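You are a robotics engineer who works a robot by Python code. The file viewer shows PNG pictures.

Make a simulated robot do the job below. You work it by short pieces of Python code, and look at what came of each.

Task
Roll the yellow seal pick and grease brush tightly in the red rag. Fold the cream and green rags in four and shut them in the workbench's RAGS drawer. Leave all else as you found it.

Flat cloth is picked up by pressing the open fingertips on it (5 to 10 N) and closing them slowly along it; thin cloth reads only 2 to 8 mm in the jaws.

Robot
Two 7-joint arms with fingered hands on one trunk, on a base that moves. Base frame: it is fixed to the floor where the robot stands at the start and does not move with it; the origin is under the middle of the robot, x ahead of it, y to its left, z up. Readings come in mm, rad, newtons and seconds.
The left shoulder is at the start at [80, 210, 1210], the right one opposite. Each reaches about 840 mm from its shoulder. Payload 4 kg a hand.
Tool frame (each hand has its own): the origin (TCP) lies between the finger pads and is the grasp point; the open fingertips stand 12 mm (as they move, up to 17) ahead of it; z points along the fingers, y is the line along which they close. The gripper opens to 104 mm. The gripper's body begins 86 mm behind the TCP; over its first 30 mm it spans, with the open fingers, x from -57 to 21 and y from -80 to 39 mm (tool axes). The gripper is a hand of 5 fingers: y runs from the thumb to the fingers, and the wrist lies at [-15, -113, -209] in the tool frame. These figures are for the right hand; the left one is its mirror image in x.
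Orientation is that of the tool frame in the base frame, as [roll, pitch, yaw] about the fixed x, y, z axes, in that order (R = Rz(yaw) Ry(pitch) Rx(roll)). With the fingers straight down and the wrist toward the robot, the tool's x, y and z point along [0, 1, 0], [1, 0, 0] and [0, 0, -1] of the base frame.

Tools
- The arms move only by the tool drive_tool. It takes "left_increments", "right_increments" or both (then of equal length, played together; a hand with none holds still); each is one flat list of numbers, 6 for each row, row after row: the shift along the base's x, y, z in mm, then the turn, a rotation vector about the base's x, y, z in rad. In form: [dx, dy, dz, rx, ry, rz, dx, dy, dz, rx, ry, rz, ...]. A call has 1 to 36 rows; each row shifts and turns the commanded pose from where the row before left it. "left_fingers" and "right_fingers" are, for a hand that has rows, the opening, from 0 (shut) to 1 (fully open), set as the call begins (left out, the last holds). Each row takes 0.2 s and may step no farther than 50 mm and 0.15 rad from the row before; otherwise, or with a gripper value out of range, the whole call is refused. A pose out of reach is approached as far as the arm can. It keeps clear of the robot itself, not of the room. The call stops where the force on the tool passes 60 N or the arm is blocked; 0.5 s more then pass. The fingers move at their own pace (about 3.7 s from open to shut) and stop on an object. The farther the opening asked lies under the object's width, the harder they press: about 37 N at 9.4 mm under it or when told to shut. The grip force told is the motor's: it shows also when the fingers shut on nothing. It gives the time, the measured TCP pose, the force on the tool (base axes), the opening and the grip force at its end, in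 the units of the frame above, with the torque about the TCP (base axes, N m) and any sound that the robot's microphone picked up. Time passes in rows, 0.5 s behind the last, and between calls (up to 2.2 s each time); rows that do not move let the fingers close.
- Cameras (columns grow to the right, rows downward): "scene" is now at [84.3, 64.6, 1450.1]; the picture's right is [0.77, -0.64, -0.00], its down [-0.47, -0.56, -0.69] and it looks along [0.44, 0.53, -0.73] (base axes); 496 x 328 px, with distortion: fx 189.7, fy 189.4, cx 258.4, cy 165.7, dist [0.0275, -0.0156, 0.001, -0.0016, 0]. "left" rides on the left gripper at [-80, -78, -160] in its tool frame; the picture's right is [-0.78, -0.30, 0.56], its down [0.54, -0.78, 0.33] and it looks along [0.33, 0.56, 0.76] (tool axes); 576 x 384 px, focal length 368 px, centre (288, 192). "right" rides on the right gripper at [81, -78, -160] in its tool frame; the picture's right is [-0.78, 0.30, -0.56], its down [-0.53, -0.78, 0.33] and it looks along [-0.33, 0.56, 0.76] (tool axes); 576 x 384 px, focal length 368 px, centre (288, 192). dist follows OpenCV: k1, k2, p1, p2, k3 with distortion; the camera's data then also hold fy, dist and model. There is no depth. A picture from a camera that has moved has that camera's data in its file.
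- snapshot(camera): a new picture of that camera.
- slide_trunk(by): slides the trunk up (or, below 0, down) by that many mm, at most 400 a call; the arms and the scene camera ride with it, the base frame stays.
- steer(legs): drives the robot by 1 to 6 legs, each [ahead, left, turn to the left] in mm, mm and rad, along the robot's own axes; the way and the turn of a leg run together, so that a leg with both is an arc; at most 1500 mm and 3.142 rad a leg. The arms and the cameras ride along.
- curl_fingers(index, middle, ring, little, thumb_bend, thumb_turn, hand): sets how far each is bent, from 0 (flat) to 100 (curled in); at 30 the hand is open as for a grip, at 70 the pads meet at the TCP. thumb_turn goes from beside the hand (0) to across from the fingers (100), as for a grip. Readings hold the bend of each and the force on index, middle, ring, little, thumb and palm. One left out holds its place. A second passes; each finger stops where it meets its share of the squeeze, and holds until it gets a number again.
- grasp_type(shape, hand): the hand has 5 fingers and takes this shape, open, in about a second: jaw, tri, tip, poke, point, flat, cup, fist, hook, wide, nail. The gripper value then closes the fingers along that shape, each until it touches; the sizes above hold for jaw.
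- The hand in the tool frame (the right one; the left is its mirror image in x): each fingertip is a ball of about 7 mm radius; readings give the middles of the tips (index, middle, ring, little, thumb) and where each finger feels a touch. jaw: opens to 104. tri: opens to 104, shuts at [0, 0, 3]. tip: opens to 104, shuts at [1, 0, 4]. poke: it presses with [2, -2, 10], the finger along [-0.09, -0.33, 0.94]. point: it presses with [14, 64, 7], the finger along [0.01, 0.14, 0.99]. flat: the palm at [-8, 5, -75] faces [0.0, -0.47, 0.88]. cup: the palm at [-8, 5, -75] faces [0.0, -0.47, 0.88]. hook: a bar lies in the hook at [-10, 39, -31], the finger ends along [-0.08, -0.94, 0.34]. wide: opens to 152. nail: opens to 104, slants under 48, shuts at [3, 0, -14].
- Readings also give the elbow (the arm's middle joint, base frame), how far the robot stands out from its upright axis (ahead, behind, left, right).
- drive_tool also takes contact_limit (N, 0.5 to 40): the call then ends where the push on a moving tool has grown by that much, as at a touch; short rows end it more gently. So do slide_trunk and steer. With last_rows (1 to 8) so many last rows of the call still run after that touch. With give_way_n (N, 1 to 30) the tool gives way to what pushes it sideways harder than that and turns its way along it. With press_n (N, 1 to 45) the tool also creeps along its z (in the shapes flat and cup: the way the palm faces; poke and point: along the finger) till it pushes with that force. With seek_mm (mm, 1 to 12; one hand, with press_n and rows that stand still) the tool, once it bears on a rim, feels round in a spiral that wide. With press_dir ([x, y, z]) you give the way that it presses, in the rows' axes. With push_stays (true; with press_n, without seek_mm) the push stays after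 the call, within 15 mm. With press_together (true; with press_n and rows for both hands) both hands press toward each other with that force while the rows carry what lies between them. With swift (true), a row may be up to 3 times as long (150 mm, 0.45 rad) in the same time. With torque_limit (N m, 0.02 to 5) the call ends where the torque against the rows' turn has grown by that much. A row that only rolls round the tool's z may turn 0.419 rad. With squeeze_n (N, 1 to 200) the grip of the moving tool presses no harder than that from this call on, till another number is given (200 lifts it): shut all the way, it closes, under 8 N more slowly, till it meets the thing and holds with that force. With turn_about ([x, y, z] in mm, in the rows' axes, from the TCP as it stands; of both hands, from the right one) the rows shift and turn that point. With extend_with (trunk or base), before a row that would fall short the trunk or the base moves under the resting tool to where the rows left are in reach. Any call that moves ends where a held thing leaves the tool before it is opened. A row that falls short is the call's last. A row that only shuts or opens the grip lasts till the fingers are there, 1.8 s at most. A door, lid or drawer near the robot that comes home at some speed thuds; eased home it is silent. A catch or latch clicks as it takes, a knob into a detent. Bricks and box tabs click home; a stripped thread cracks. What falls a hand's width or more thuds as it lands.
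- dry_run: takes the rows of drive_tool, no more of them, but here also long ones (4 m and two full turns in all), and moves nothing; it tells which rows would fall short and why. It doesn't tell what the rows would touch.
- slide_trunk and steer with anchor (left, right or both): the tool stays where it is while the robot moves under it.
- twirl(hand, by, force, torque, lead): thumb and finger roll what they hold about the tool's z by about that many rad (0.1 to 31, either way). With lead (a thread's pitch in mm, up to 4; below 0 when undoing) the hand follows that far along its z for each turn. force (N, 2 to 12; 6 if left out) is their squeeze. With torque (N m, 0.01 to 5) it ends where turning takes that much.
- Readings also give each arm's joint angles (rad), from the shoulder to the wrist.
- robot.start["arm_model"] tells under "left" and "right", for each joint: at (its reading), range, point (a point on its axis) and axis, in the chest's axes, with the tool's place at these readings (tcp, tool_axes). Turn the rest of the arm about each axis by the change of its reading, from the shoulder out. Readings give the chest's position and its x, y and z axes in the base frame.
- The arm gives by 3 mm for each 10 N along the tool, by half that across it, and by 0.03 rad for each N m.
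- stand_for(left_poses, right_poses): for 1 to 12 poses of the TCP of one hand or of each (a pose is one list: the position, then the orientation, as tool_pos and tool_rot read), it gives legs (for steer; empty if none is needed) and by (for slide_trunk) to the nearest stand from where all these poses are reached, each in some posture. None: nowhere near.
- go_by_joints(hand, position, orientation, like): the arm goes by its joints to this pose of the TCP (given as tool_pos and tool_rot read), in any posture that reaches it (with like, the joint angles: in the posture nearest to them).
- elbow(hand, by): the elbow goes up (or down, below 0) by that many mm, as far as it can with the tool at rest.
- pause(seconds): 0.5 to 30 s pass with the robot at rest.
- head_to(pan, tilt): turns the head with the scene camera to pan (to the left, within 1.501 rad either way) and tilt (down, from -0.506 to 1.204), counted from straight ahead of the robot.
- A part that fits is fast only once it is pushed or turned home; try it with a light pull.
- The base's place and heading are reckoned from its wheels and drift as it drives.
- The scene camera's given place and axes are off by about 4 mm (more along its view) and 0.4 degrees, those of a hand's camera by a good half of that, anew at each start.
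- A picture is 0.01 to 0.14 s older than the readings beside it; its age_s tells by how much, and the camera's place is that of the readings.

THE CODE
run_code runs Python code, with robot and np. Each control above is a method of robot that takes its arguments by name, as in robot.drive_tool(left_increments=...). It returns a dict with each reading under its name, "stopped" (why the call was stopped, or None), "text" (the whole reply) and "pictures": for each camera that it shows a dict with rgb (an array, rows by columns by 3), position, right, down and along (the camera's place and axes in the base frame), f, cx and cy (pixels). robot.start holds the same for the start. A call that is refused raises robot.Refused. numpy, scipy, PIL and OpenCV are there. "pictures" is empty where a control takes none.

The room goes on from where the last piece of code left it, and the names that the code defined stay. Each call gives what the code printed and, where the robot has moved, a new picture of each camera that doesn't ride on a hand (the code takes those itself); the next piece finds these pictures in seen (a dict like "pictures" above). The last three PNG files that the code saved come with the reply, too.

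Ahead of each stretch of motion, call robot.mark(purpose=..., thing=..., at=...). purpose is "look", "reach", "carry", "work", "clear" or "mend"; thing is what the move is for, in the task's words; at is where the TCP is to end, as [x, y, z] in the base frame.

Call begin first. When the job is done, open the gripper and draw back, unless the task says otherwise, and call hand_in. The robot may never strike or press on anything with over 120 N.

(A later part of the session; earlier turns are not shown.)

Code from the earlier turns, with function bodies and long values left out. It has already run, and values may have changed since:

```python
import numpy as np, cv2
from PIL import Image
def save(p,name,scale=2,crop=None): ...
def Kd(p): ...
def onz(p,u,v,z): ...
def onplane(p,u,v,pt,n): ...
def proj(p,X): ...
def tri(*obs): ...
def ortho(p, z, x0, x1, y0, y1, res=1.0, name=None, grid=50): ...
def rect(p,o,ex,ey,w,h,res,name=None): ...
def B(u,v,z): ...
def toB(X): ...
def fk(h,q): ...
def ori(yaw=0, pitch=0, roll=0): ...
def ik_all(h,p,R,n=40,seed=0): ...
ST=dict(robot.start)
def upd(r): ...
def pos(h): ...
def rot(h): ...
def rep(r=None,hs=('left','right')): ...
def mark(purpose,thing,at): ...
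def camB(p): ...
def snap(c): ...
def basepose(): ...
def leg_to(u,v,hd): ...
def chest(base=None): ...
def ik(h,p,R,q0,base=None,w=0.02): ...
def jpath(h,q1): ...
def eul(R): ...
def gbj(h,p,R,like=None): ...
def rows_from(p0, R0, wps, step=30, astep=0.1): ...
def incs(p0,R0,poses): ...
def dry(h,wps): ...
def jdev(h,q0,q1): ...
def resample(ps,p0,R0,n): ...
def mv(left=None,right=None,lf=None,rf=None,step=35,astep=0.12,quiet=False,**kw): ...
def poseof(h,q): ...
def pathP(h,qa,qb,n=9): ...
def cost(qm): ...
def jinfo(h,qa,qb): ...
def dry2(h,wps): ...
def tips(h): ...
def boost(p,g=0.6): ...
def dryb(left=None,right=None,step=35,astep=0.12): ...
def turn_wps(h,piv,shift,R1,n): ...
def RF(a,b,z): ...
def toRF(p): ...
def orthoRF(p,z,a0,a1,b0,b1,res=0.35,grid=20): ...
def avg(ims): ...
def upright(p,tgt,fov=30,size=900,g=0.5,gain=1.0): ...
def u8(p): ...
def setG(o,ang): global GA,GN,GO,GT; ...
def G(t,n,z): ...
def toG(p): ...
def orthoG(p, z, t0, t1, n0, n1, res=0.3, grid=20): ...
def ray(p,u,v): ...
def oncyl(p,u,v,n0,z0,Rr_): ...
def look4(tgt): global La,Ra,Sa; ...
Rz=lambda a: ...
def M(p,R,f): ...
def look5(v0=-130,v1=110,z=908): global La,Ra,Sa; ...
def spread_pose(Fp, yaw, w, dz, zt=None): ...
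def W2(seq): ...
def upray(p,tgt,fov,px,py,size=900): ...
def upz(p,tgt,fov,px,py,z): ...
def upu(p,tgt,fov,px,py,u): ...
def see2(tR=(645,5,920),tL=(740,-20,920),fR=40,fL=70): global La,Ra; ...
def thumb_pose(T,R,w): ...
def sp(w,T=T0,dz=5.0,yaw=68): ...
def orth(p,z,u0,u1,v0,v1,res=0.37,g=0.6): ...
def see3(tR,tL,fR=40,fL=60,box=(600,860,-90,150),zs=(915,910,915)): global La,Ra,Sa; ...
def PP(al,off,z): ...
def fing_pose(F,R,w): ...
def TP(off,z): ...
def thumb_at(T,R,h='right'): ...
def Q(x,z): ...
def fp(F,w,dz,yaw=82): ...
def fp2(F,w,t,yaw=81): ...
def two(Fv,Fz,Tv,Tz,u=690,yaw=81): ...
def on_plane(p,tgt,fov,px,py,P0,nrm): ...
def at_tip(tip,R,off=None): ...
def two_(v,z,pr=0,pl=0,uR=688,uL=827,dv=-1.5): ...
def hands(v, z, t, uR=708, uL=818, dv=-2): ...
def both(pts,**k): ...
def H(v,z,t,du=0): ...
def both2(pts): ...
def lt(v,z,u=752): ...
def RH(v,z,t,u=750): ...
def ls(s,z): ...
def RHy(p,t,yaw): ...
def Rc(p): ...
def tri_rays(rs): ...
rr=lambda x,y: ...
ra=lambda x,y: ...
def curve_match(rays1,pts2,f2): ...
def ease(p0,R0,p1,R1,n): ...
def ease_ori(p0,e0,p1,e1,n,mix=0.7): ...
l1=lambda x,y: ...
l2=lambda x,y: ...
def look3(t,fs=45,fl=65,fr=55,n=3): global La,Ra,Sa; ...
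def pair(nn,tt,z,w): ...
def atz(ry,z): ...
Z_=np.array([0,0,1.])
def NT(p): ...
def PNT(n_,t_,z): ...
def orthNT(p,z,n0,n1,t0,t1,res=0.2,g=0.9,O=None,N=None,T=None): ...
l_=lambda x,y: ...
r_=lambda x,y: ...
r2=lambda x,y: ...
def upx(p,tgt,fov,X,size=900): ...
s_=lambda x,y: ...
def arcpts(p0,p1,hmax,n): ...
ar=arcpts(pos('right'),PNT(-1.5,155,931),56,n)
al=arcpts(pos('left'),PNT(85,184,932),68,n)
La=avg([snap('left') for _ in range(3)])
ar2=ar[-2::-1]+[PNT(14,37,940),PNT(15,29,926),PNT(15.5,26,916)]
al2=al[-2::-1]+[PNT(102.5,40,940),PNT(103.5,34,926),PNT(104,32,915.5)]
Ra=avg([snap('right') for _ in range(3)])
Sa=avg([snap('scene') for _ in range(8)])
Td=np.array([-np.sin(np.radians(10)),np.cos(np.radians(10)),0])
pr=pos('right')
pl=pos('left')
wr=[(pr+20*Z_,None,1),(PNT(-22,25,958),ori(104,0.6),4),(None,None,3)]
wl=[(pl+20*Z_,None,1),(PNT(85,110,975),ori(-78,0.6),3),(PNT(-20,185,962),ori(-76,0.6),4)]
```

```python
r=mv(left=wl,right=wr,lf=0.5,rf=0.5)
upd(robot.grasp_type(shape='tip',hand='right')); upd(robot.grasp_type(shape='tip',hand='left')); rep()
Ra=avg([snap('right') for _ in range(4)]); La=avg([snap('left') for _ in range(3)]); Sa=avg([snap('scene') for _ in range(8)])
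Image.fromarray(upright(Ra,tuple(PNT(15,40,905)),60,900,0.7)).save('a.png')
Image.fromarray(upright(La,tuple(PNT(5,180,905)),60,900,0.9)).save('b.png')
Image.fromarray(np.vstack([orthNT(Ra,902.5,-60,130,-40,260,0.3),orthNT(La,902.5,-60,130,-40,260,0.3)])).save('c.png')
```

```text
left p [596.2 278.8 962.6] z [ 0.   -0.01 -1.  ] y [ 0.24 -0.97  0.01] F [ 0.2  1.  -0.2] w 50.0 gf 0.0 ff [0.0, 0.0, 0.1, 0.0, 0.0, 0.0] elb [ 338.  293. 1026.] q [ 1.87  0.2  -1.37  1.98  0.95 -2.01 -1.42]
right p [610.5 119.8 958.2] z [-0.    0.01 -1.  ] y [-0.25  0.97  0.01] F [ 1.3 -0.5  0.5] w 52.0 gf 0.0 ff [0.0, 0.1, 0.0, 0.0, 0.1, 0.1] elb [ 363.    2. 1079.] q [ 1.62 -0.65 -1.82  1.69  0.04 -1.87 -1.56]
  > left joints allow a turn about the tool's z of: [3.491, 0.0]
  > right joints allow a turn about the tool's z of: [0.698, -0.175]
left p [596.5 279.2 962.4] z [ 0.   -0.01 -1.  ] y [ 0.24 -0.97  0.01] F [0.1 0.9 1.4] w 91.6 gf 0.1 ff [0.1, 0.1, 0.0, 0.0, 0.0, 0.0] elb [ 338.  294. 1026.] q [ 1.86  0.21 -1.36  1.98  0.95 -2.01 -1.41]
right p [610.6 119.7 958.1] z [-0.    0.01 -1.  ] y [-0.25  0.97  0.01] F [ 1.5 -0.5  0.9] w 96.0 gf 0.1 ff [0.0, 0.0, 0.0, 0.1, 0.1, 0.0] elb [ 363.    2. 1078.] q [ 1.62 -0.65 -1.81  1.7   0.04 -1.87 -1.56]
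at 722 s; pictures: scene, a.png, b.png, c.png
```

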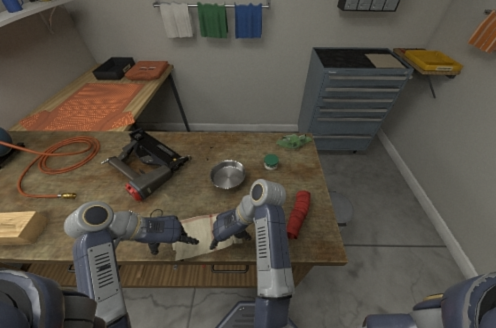

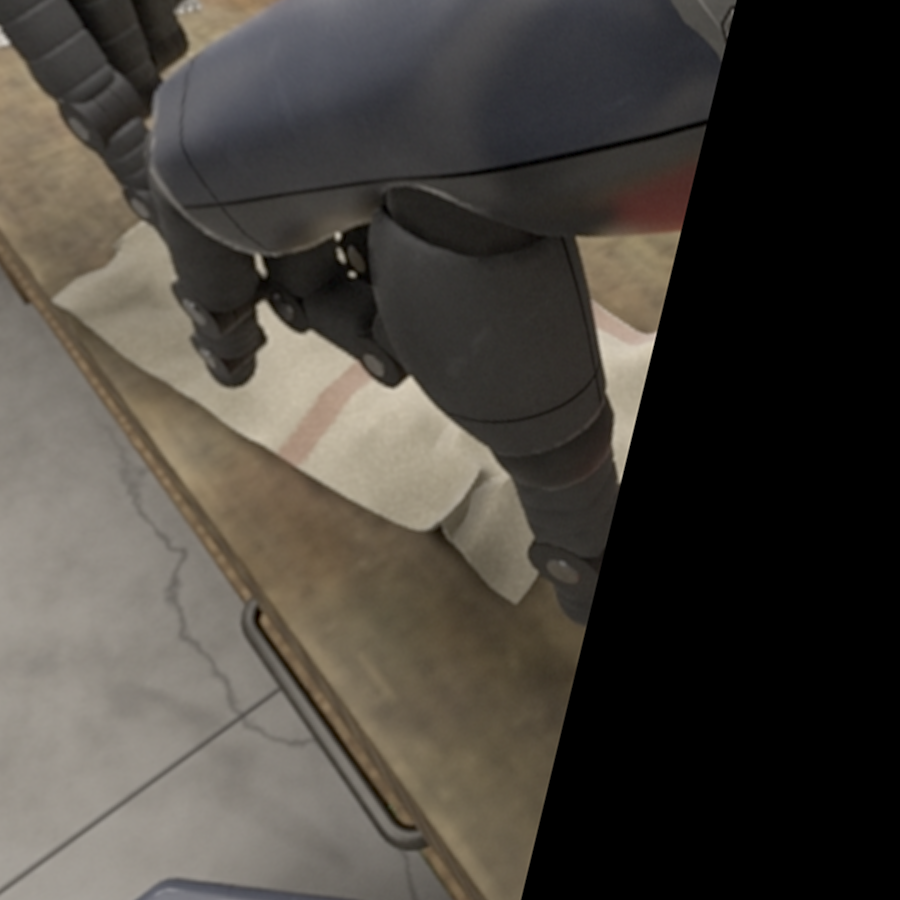

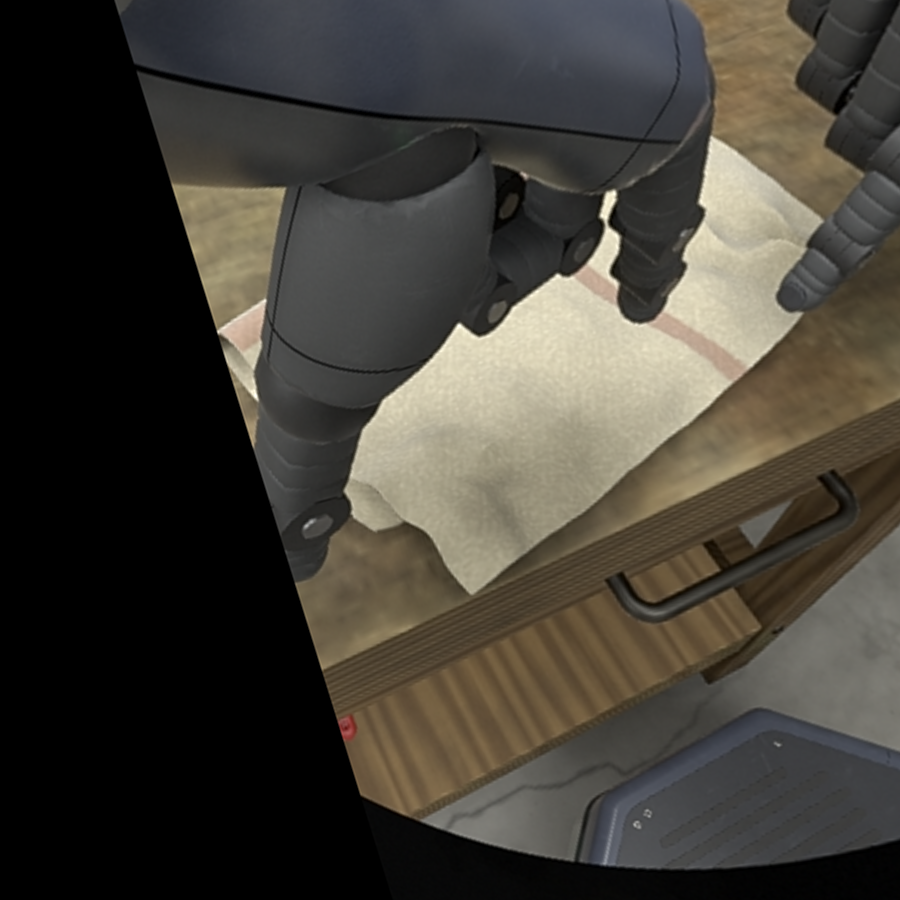

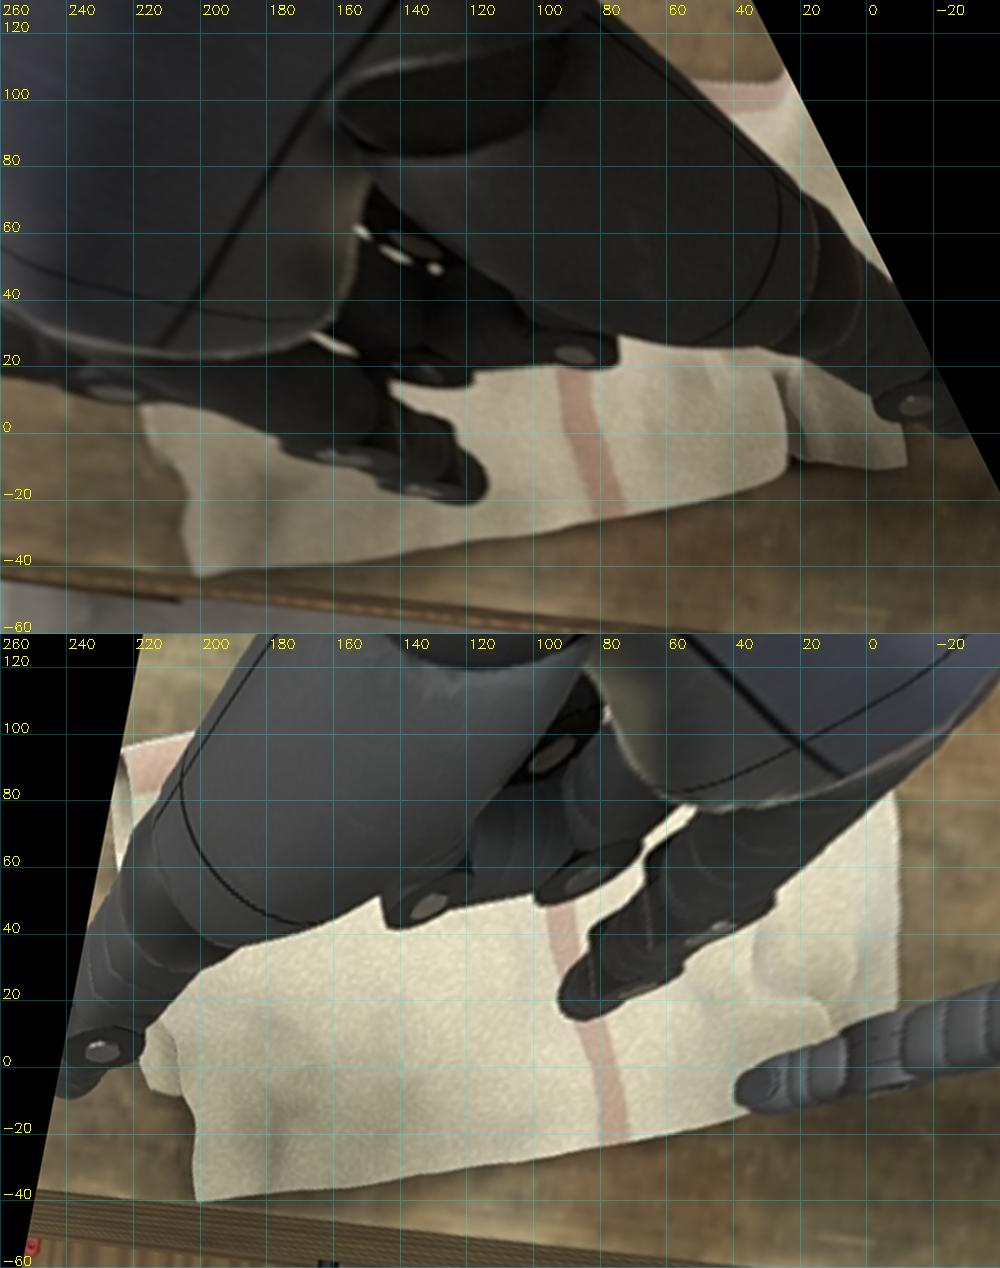

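```python
def pose2(th_,ix,z):
    a=PNT(*th_,z); b=PNT(*ix,z); d=b-a; yaw=np.degrees(np.arctan2(d[1],d[0])); return (a+b)/2,yaw,np.linalg.norm(d)-15.5
Pr,yr,wr_=pose2((-19,-2),(-29,52),913); Pl,yl,wl_=pose2((-50,193),(-43,139),913); print(Pr,yr,wr_,Pl,yl,wl_)
wr=[(Pr+25*Z_,ori(yr,0.4),8),(Pr+6*Z_,None,2),(Pr,None,2)]; wl=[(Pl+25*Z_,ori(yl,0.4),8),(Pl+6*Z_,None,2),(Pl,None,2)]
dryb(left=wl,right=wr)
```

```text
[608.518 119.354 913.   ] 106.4914770123315 39.41812087098388 [571.403 257.23  913.   ] -76.61395684873285 38.951813560247885
12 ['left hand would fall short: row 1, 2, 3, 4, 5, 6, 7, 8, 10 (row 1: joint 1, 6 at its end (1 is at the shoulder); short by 5.0 mm and 0.0 rad; another posture of the arm reaches the last pose; with extend_with the robot looks for a place from which the rows are in reach)']
at 724 s; pictures: scene
```

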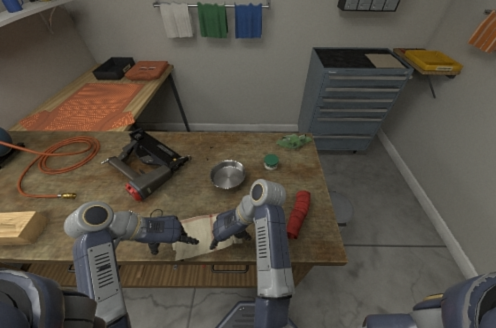

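```python
q0=np.array(ST['left_joint angles'])
for dz in (0,70,130):
  for ro in (0,-10,10):
    q,i=ik('left',Pl-dz*Z_,ori(yl,0.4,ro),q0); print(dz,ro,q.round(2),i)
print(ori(yl,0.4,10)[:,2])
for ro in (10,18):
    wl=[(Pl+25*Z_,ori(yl,0.4,ro),8),(Pl+6*Z_,None,2),(Pl,None,2)]; dryb(left=wl,right=wr)
```

```text
0 0 [ 1.87  0.18 -1.49  1.82  0.86 -2.01 -1.46] {'err': 9.5, 'rerr': 0.175, 'marg': 0.0, 'elb': array([ 339.,  287., 1025.]), 'wr': array([ 610.,  378., 1120.])}
0 -10 [ 1.87  0.2  -1.49  1.79  0.89 -2.01 -1.38] {'err': 3.2, 'rerr': 0.058, 'marg': 0.0, 'elb': array([ 338.,  292., 1026.]), 'wr': array([ 611.,  382., 1114.])}
0 10 [ 1.87  0.16 -1.48  1.83  0.83 -2.01 -1.55] {'err': 16.2, 'rerr': 0.293, 'marg': 0.0, 'elb': array([ 341.,  282., 1025.]), 'wr': array([ 608.,  376., 1125.])}
70 0 [ 1.47 -0.25 -0.69  1.76  0.41 -1.89 -2.04] {'err': 0.0, 'rerr': 0.0, 'marg': 0.11, 'elb': array([ 352.,  156., 1034.]), 'wr': array([ 559.,  373., 1051.])}
70 -10 [ 1.54 -0.11 -0.89  1.65  0.48 -1.95 -1.81] {'err': 0.0, 'rerr': 0.0, 'marg': 0.05, 'elb': array([ 356.,  198., 1024.]), 'wr': array([ 594.,  381., 1046.])}
70 10 [ 1.43 -0.37 -0.53  1.84  0.43 -1.81 -2.26] {'err': 0.0, 'rerr': 0.0, 'marg': 0.2, 'elb': array([ 346.,  122., 1048.]), 'wr': array([ 524.,  364., 1051.])}
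130 0 [ 1.51 -0.25 -0.69  1.55  0.38 -1.73 -2.16] {'err': 0.0, 'rerr': 0.0, 'marg': 0.28, 'elb': array([ 355.,  156., 1034.]), 'wr': array([559., 373., 991.])}
130 -10 [ 1.57 -0.11 -0.91  1.44  0.45 -1.79 -1.92] {'err': 0.0, 'rerr': 0.0, 'marg': 0.22, 'elb': array([ 357.,  200., 1024.]), 'wr': array([594., 381., 986.])}
130 10 [ 1.46 -0.36 -0.51  1.63  0.41 -1.65 -2.38] {'err': 0.0, 'rerr': 0.0, 'marg': 0.35, 'elb': array([ 351.,  125., 1046.]), 'wr': array([524., 364., 991.])}
[ 0.171  0.033 -0.985]
12 ['left hand would fall short: row 1, 2, 3, 4, 5, 6, 7, 8, 10 (row 1: joint 1, 6 at its end (1 is at the shoulder); short by 5.0 mm and 0.017 rad; another posture of the arm reaches the last pose; with extend_with the robot looks for a place from which the rows are in reach)']
12 ['left hand would fall short: row 1, 2, 3, 4, 5, 6, 7, 8, 10 (row 1: joint 1, 6 at its end (1 is at the shoulder); short by 6.0 mm and 0.035 rad; another posture of the arm reaches the last pose; with extend_with the robot looks for a place from which the rows are in reach)']
at 726 s; pictures: scene
```

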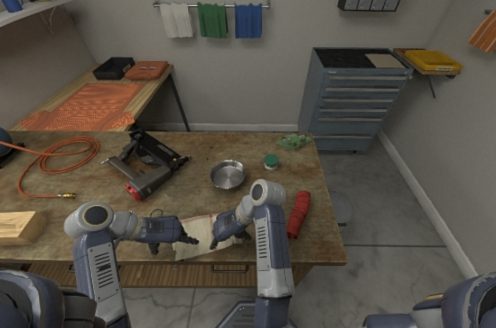

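```python
print(pos('left'),pos('right'),basepose())
```

```text
[596.54  279.164 962.4  ] [610.605 119.747 958.1  ] (np.float64(296.34833798089323), np.float64(36.0354350044824), np.float64(0.2912802448803402))
at 726 s; pictures: none, as the robot has not moved
```

```python
look3(PNT(40,100,902),fs=50,fl=75,fr=75)
rep()
print(ST.keys())
```

```text
left p [596.5 279.2 962.4] z [ 0.   -0.01 -1.  ] y [ 0.24 -0.97  0.01] F [0.1 0.9 1.4] w 91.6 gf 0.1 ff [0.1, 0.1, 0.0, 0.0, 0.0, 0.0] elb [ 338.  294. 1026.] q [ 1.86  0.21 -1.36  1.98  0.95 -2.01 -1.41]
right p [610.6 119.7 958.1] z [-0.    0.01 -1.  ] y [-0.25  0.97  0.01] F [ 1.5 -0.5  0.9] w 96.0 gf 0.1 ff [0.0, 0.0, 0.0, 0.1, 0.1, 0.0] elb [ 363.    2. 1078.] q [ 1.62 -0.65 -1.81  1.7   0.04 -1.87 -1.56]
dict_keys(['stopped', 'text', 't', 'left_tool_pos', 'left_tool_rot', 'left_contact_force', 'left_moment', 'left_gripper_width', 'left_finger_force', 'left_shape', 'left_bend', 'left_finger forces', 'left_fingertips', 'left_joint angles', 'left_elbow', 'right_tool_pos', 'right_tool_rot', 'right_contact_force', 'right_moment', 'right_gripper_width', 'right_finger_force', 'right_shape', 'right_bend', 'right_finger forces', 'right_fingertips', 'right_joint angles', 'right_elbow', 'trunk travel left (down, up)', 'robot x, y, heading', 'stands out', 'chest position', 'chest axes', 'head pan, tilt', 'pictures', 'arm_model', "left joints allow a turn about the tool's z of", 'left_mean force', 'right_mean force', 'left_touch', 'stopped in row 6 (left hand)', "right joints allow a turn about the tool's z of", 'stopped in row 8 (left hand)', 'right_touch', 'stopped in row 7 (right hand)', 'right_still pressing with', 'stopped in row 5 (left hand)', 'stopped in row 8 (right hand)', 'stopped in row 5 (right hand)'])
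at 729 s; pictures: a.png, b.png, c.png
```

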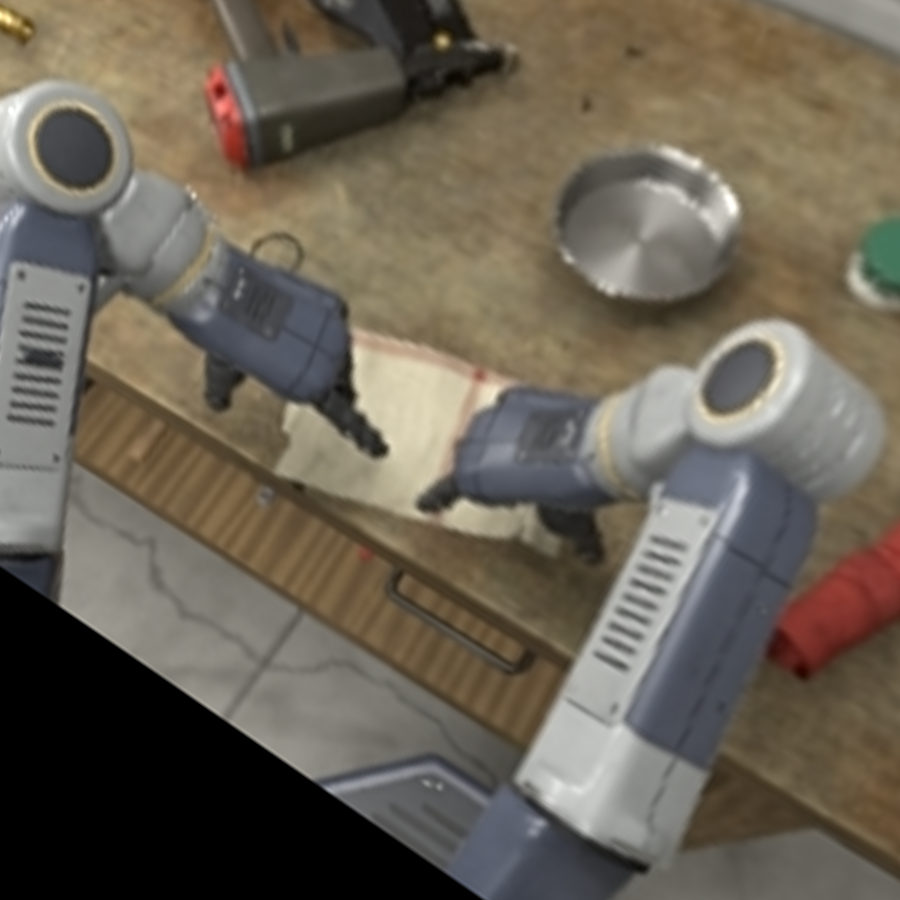

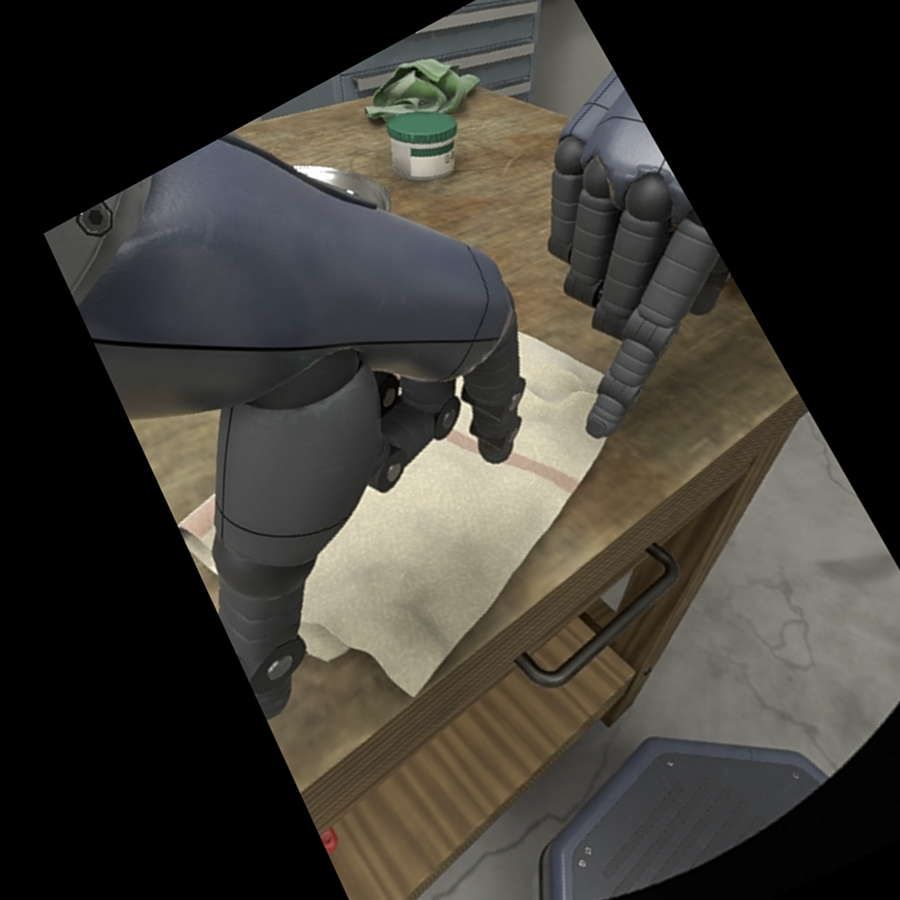

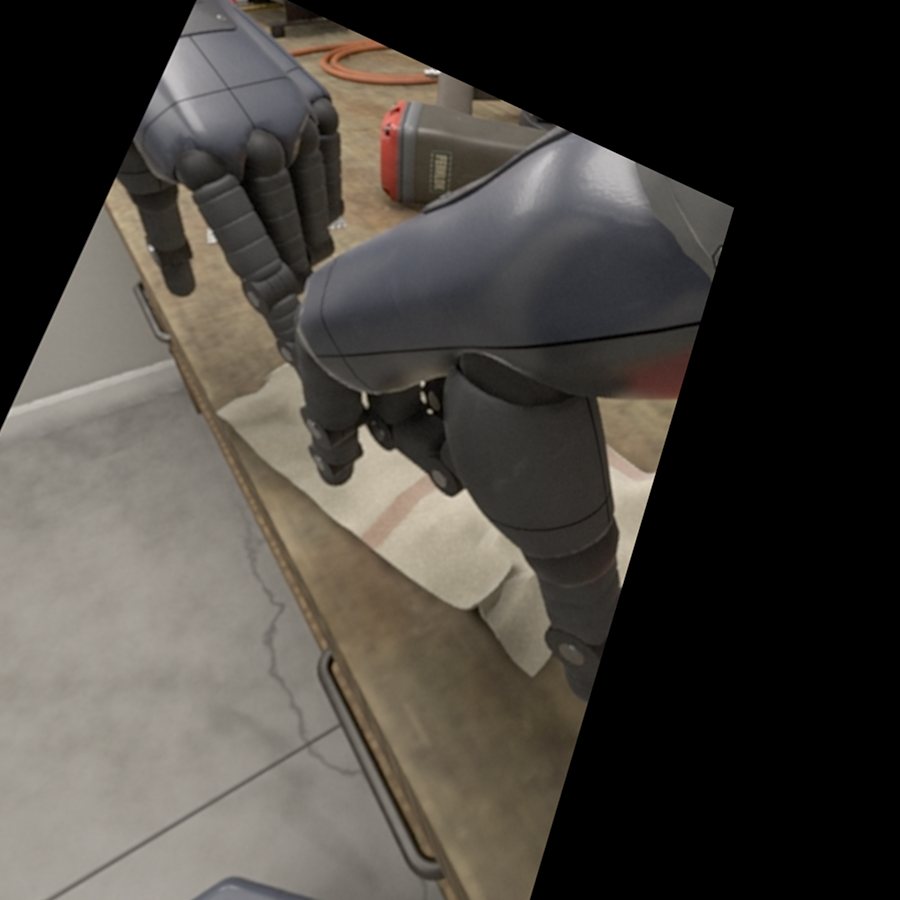

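```python
print(Pr,yr,Pl,yl)
Pr2,yr2,wr2=pose2((4,0),(0,55),913); Pl2,yl2,wl2=pose2((-10,199),(-6,145),913)
print(Pr2,yr2,wr2,Pl2,yl2,wl2)
for ro in (0,-10,-20,10,20):
    print('roll',ro); dry('left',[(Pl+Z_*8,ori(yl,0.4,ro),3),(Pl,ori(yl,0.4,ro),1),(Pl2,ori(yl2,0.4,ro),3)])
```

```text
[608.518 119.354 913.   ] 106.4914770123315 [571.403 257.23  913.   ] -76.61395684873285
[634.115 124.558 913.   ] 100.15964229371264 39.645262715848965 [609.065 267.222 913.   ] -79.76360520094119 38.64794548272353
roll 0
7 left hand would fall short: row 1, 2, 3 (row 1: joint 1, 6 at its end (1 is at the shoulder); short by 17.0 mm and 0.0 rad; another posture of the arm reaches the last pose; with extend_with the robot looks for a place from which the rows are in reach)
left fingertips at the last pose, as now bent (base frame): [[492.0, 431.0, 911.0], [465.0, 488.0, 960.0], [477.0, 499.0, 969.0], [486.0, 506.0, 975.0], [428.0, 530.0, 911.0]]
roll -10
7 left hand would fall short: row 1, 2, 3 (row 1: joint 1, 6 at its end (1 is at the shoulder); short by 11.0 mm and 0.017 rad; another posture of the arm reaches the last pose; with extend_with the robot looks for a place from which the rows are in reach)
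left fingertips at the last pose, as now bent (base frame): [[491.0, 431.0, 911.0], [472.0, 492.0, 957.0], [485.0, 504.0, 963.0], [495.0, 511.0, 967.0], [428.0, 530.0, 911.0]]
roll -20
7 every row is in reach
left fingertips at the last pose, as now bent (base frame): [[491.0, 430.0, 911.0], [479.0, 496.0, 954.0], [492.0, 509.0, 957.0], [502.0, 516.0, 959.0], [427.0, 530.0, 911.0]]
roll 10
7 left hand would fall short: row 1, 2, 3 (row 1: joint 1, 6 at its end (1 is at the shoulder); short by 18.0 mm and 0.052 rad; another posture of the arm reaches the last pose; with extend_with the robot looks for a place from which the rows are in reach)
left fingertips at the last pose, as now bent (base frame): [[492.0, 431.0, 911.0], [458.0, 483.0, 960.0], [469.0, 494.0, 972.0], [476.0, 500.0, 980.0], [428.0, 530.0, 911.0]]
roll 20
7 left hand would fall short: row 1, 2, 3 (row 1: joint 1, 6 at its end (1 is at the shoulder); short by 18.0 mm and 0.122 rad; another posture of the arm reaches the last pose; with extend_with the robot looks for a place from which the rows are in reach)
left fingertips at the last pose, as now bent (base frame): [[492.0, 431.0, 911.0], [452.0, 479.0, 960.0], [460.0, 488.0, 974.0], [466.0, 493.0, 983.0], [428.0, 530.0, 911.0]]
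at 731 s; pictures: scene
```

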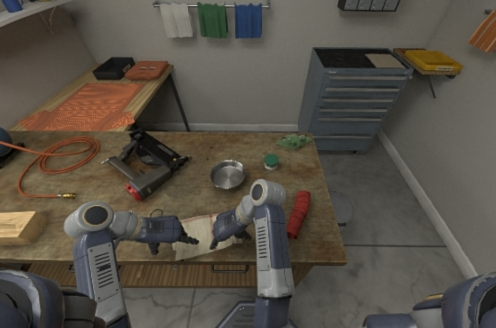

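```python
mark('mend','cream rag',Pr)
Rl0=ori(yl,0.4,-20); Rr0=ori(yr,0.4,0)
wl=[(Pl+Z_*26+(pos('left')-Pl)*np.array([.35,.35,0]),ori(yl,0.4,-14),3),(Pl+Z_*12,Rl0,3),(Pl+Z_*5,Rl0,3)]
wr=[(Pr+Z_*28,ori(yr,0.4,0),3),(Pr+Z_*12,Rr0,3),(Pr+Z_*5,Rr0,3)]
dryb(left=wl,right=wr)
r=mv(left=wl,right=wr,lf=39/104,rf=39/104)
print(tips('left').round(1),tips('right').round(1))
print([NT(t).round(1) for t in tips('left')[[0,4]]],[NT(t).round(1) for t in tips('right')[[0,4]]])
look3(PNT(0,100,902),fs=40,fl=65,fr=65)
```

```text
9 ['every row is in reach']
left p [571.5 256.8 917.8] z [-0.33 -0.09 -0.94] y [ 0.23 -0.97  0.01] F [-0.2  0.3 -0.9] w 38.4 gf 0.0 ff [0.1, 0.0, 0.1, 0.1, 0.0, 0.1] elb [ 337.  343. 1039.] q [ 1.74  0.36 -1.5   1.73  1.09 -1.94 -1.19]
right p [609.1 119.5 918. ] z [-0.    0.01 -1.  ] y [-0.28  0.96  0.01] F [ 0.3 -0.8  1.8] w 38.8 gf 0.2 ff [0.0, 0.0, 0.1, 0.0, 0.1, 0.0] elb [ 360.  -12. 1069.] q [ 1.61 -0.59 -1.77  1.6   0.08 -1.78 -1.62]
  > left joints allow a turn about the tool's z of: [2.618, 0.0]
  > right joints allow a turn about the tool's z of: [0.698, -0.524]
[[576.4 229.8 914.3]
 [594.8 266.4 959.8]
 [611.1 273.4 961.3]
 [623.7 277.9 963.7]
 [564.5 284.3 914. ]] [[601.4 144.8 914.1]
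 [618.6 117.8 965.5]
 [635.3 120.  973. ]
 [647.  122.  979.3]
 [616.8  93.3 914.6]]
[array([-44.4, 138.2, 914.3]), array([-50.5, 193.6, 914. ])] [array([-28.5,  51. , 914.1]), array([-18.5,  -1.7, 914.6])]
at 733 s; pictures: scene, a.png, b.png, c.png
```

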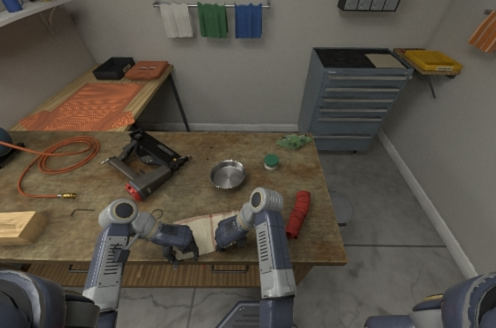

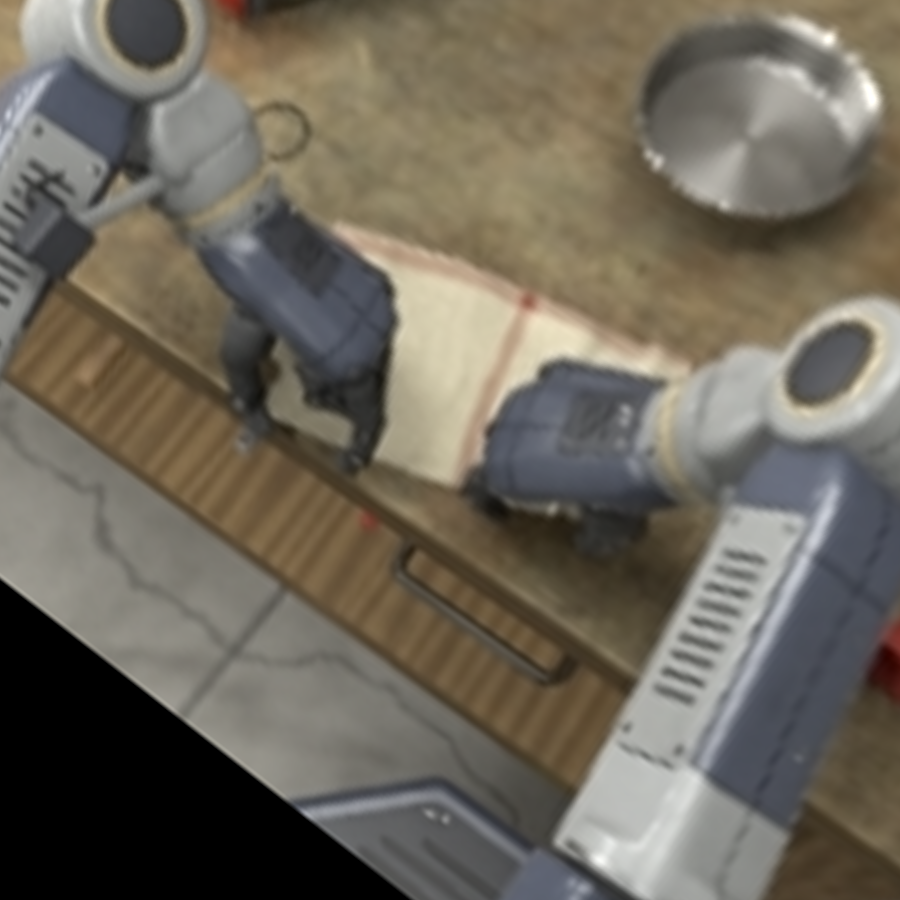

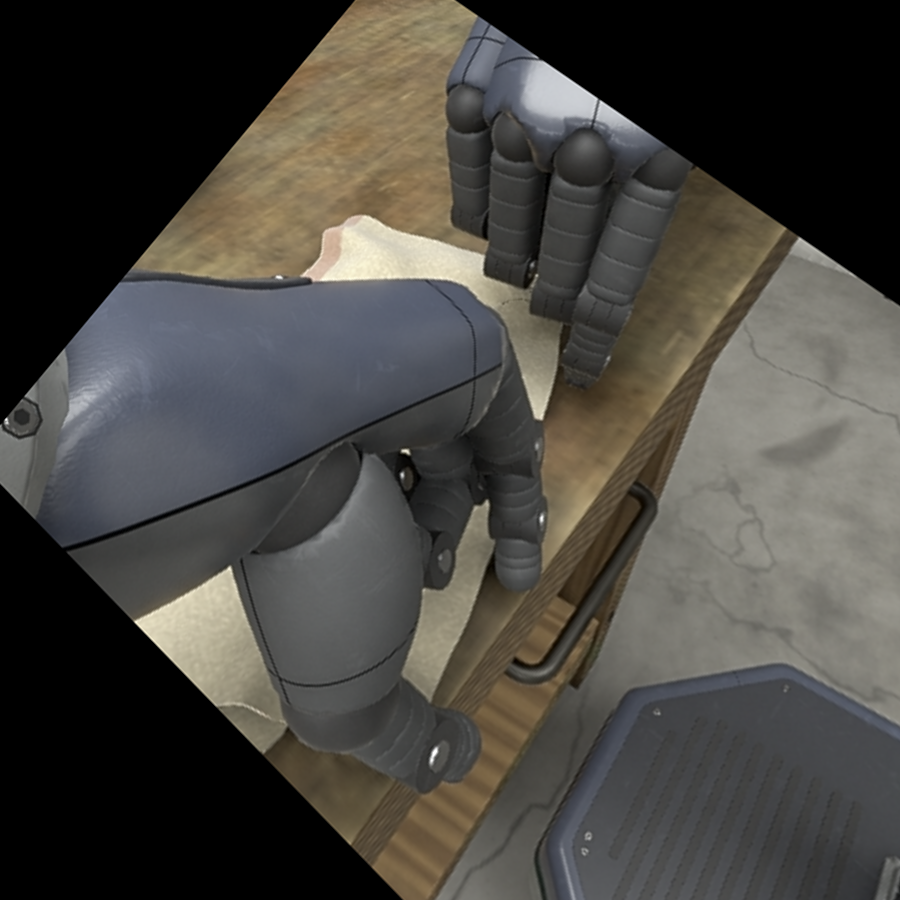

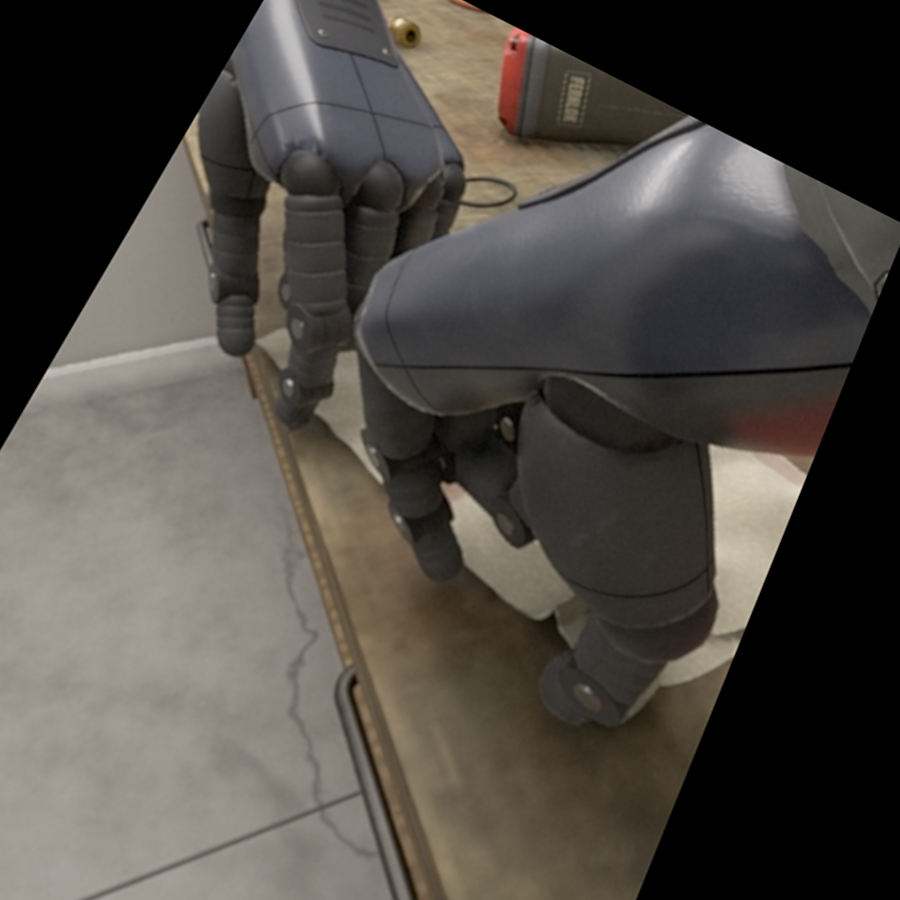

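```python
mark('mend','cream rag',Pr2)
dz=-Z_*1.2
Rl2=ori(yl2,0.4,-20); Rr2=ori(yr2,0.4,0)
wl=[(Pl+dz+Z_*0.8,Rl0,2),(Pl2+dz,Rl2,7)]
wr=[(Pr+dz,Rr0,2),(Pr2+dz,Rr2,7)]
r=mv(left=wl,right=wr)
print([NT(t).round(1) for t in tips('left')[[0,4]]],[NT(t).round(1) for t in tips('right')[[0,4]]])
look3(PNT(20,100,902),fs=40,fl=65,fr=65)
```

```text
left p [608.2 267.2 912.9] z [-0.34 -0.07 -0.94] y [ 0.18 -0.98  0.01] F [-1.9  1.9  1.6] w 38.8 gf 0.1 ff [0.1, 0.0, 0.0, 0.0, 2.0, 0.0] elb [ 373.  412. 1071.] q [ 1.45  0.6  -1.46  1.56  1.31 -1.76 -1.15]
right p [633.6 124.6 912.8] z [-0.01  0.01 -1.  ] y [-0.18  0.98  0.01] F [ 0.9 -1.1  4.4] w 35.4 gf 0.0 ff [2.1, 0.0, 0.1, 0.1, 1.6, 0.0] elb [ 373.   -2. 1075.] q [ 1.68 -0.63 -1.78  1.54  0.04 -1.71 -1.58]
  > left joints allow a turn about the tool's z of: [2.269, -2.967]
  > right joints allow a turn about the tool's z of: [0.698, -0.524]
[array([ -8.3, 144.7, 909.3]), array([-12.7, 198.9, 910.3])] [array([ -0.8,  53.6, 907.9]), array([  4.3,  -0.9, 909.4])]
at 735 s; pictures: scene, a.png, b.png, c.png
```

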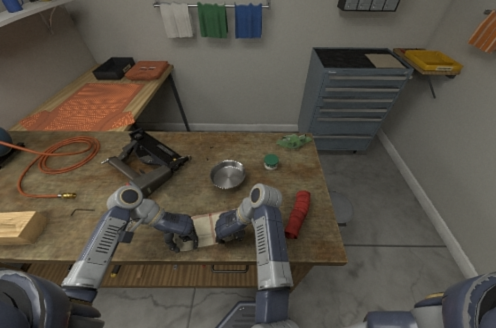

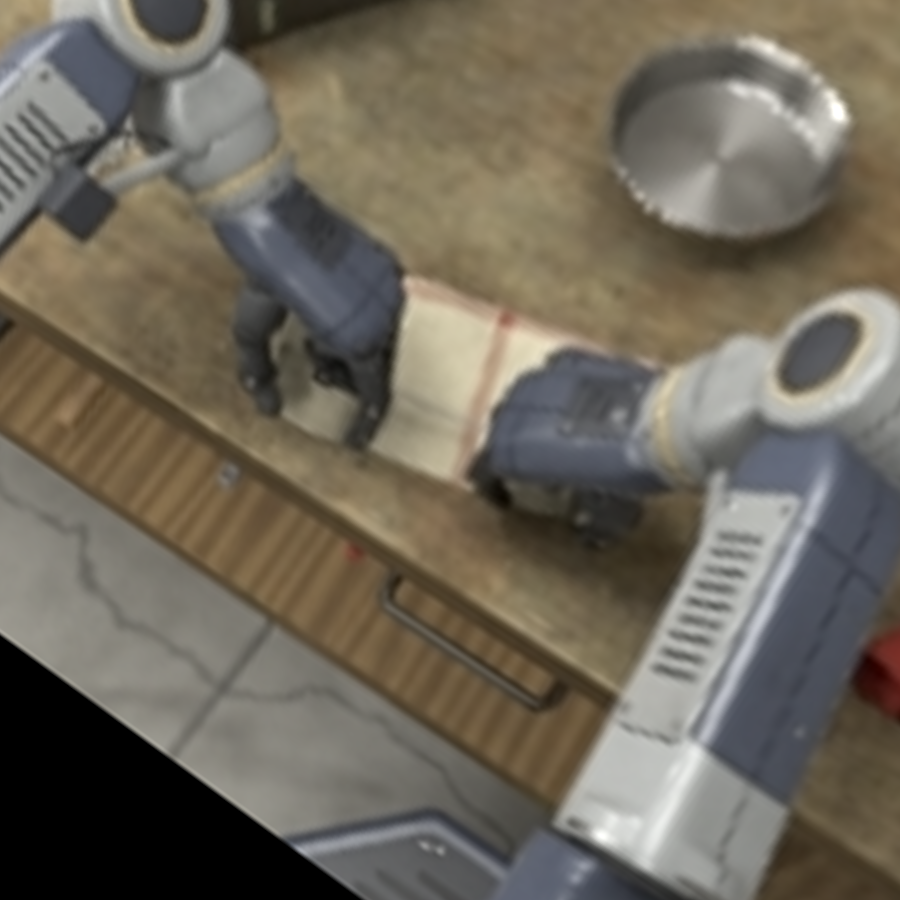

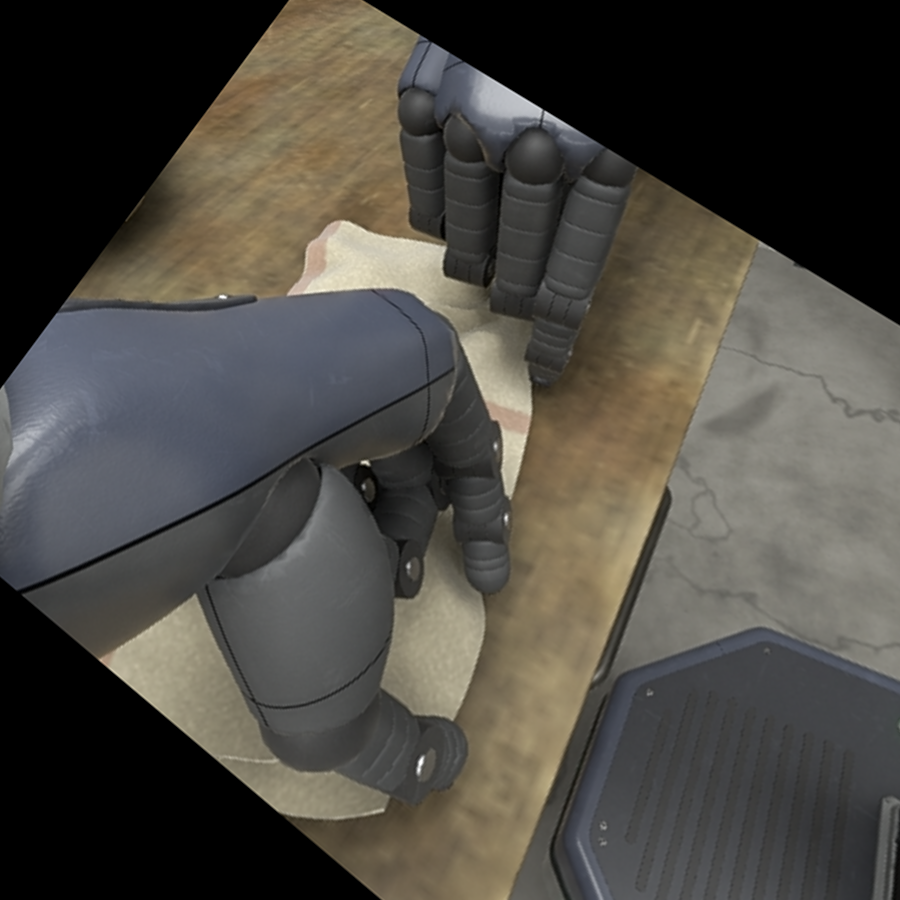

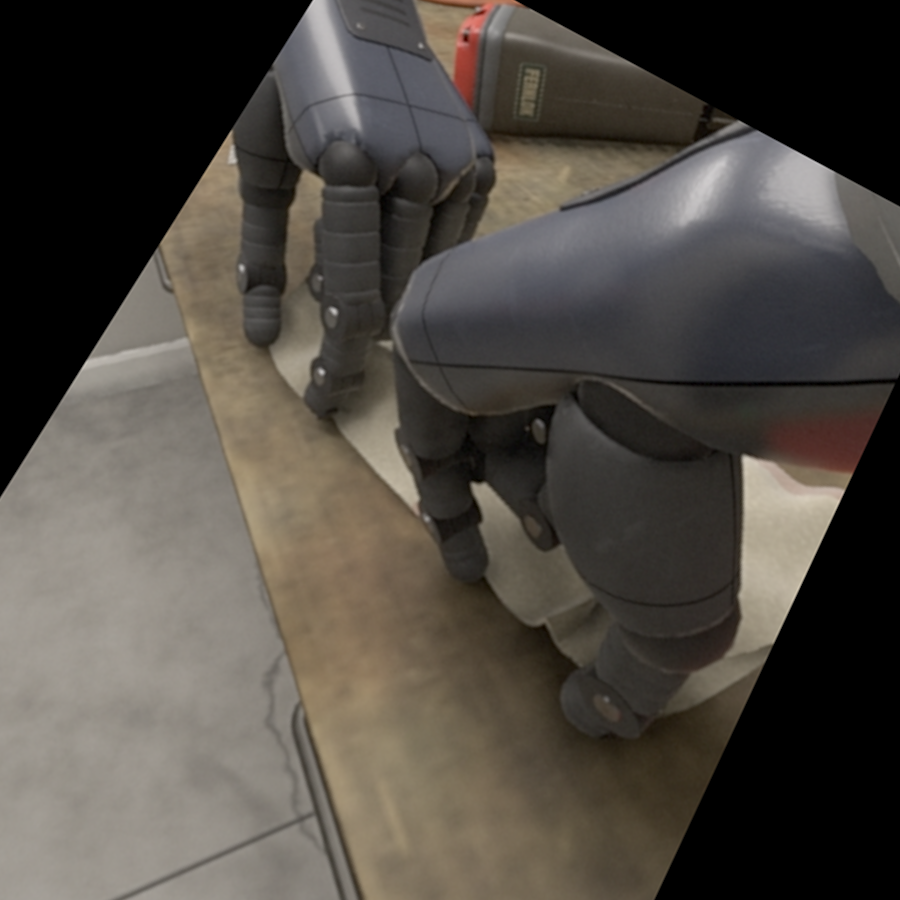

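```python
Image.fromarray(orthNT(Sa,903,-60,160,-60,260,0.35)).save('a.png')
Image.fromarray(orthNT(La,903,-60,160,-60,260,0.35)).save('b.png')
Image.fromarray(orthNT(Ra,903,-60,160,-60,260,0.35,0.7)).save('c.png')
rep()
```

```text
left p [608.2 267.2 912.9] z [-0.34 -0.07 -0.94] y [ 0.18 -0.98  0.01] F [-1.9  1.9  1.6] w 38.8 gf 0.1 ff [0.1, 0.0, 0.0, 0.0, 2.0, 0.0] elb [ 373.  412. 1071.] q [ 1.45  0.6  -1.46  1.56  1.31 -1.76 -1.15]
right p [633.6 124.6 912.8] z [-0.01  0.01 -1.  ] y [-0.18  0.98  0.01] F [ 0.9 -1.1  4.4] w 35.4 gf 0.0 ff [2.1, 0.0, 0.1, 0.1, 1.6, 0.0] elb [ 373.   -2. 1075.] q [ 1.68 -0.63 -1.78  1.54  0.04 -1.71 -1.58]
at 735 s; pictures: a.png, b.png, c.png
```

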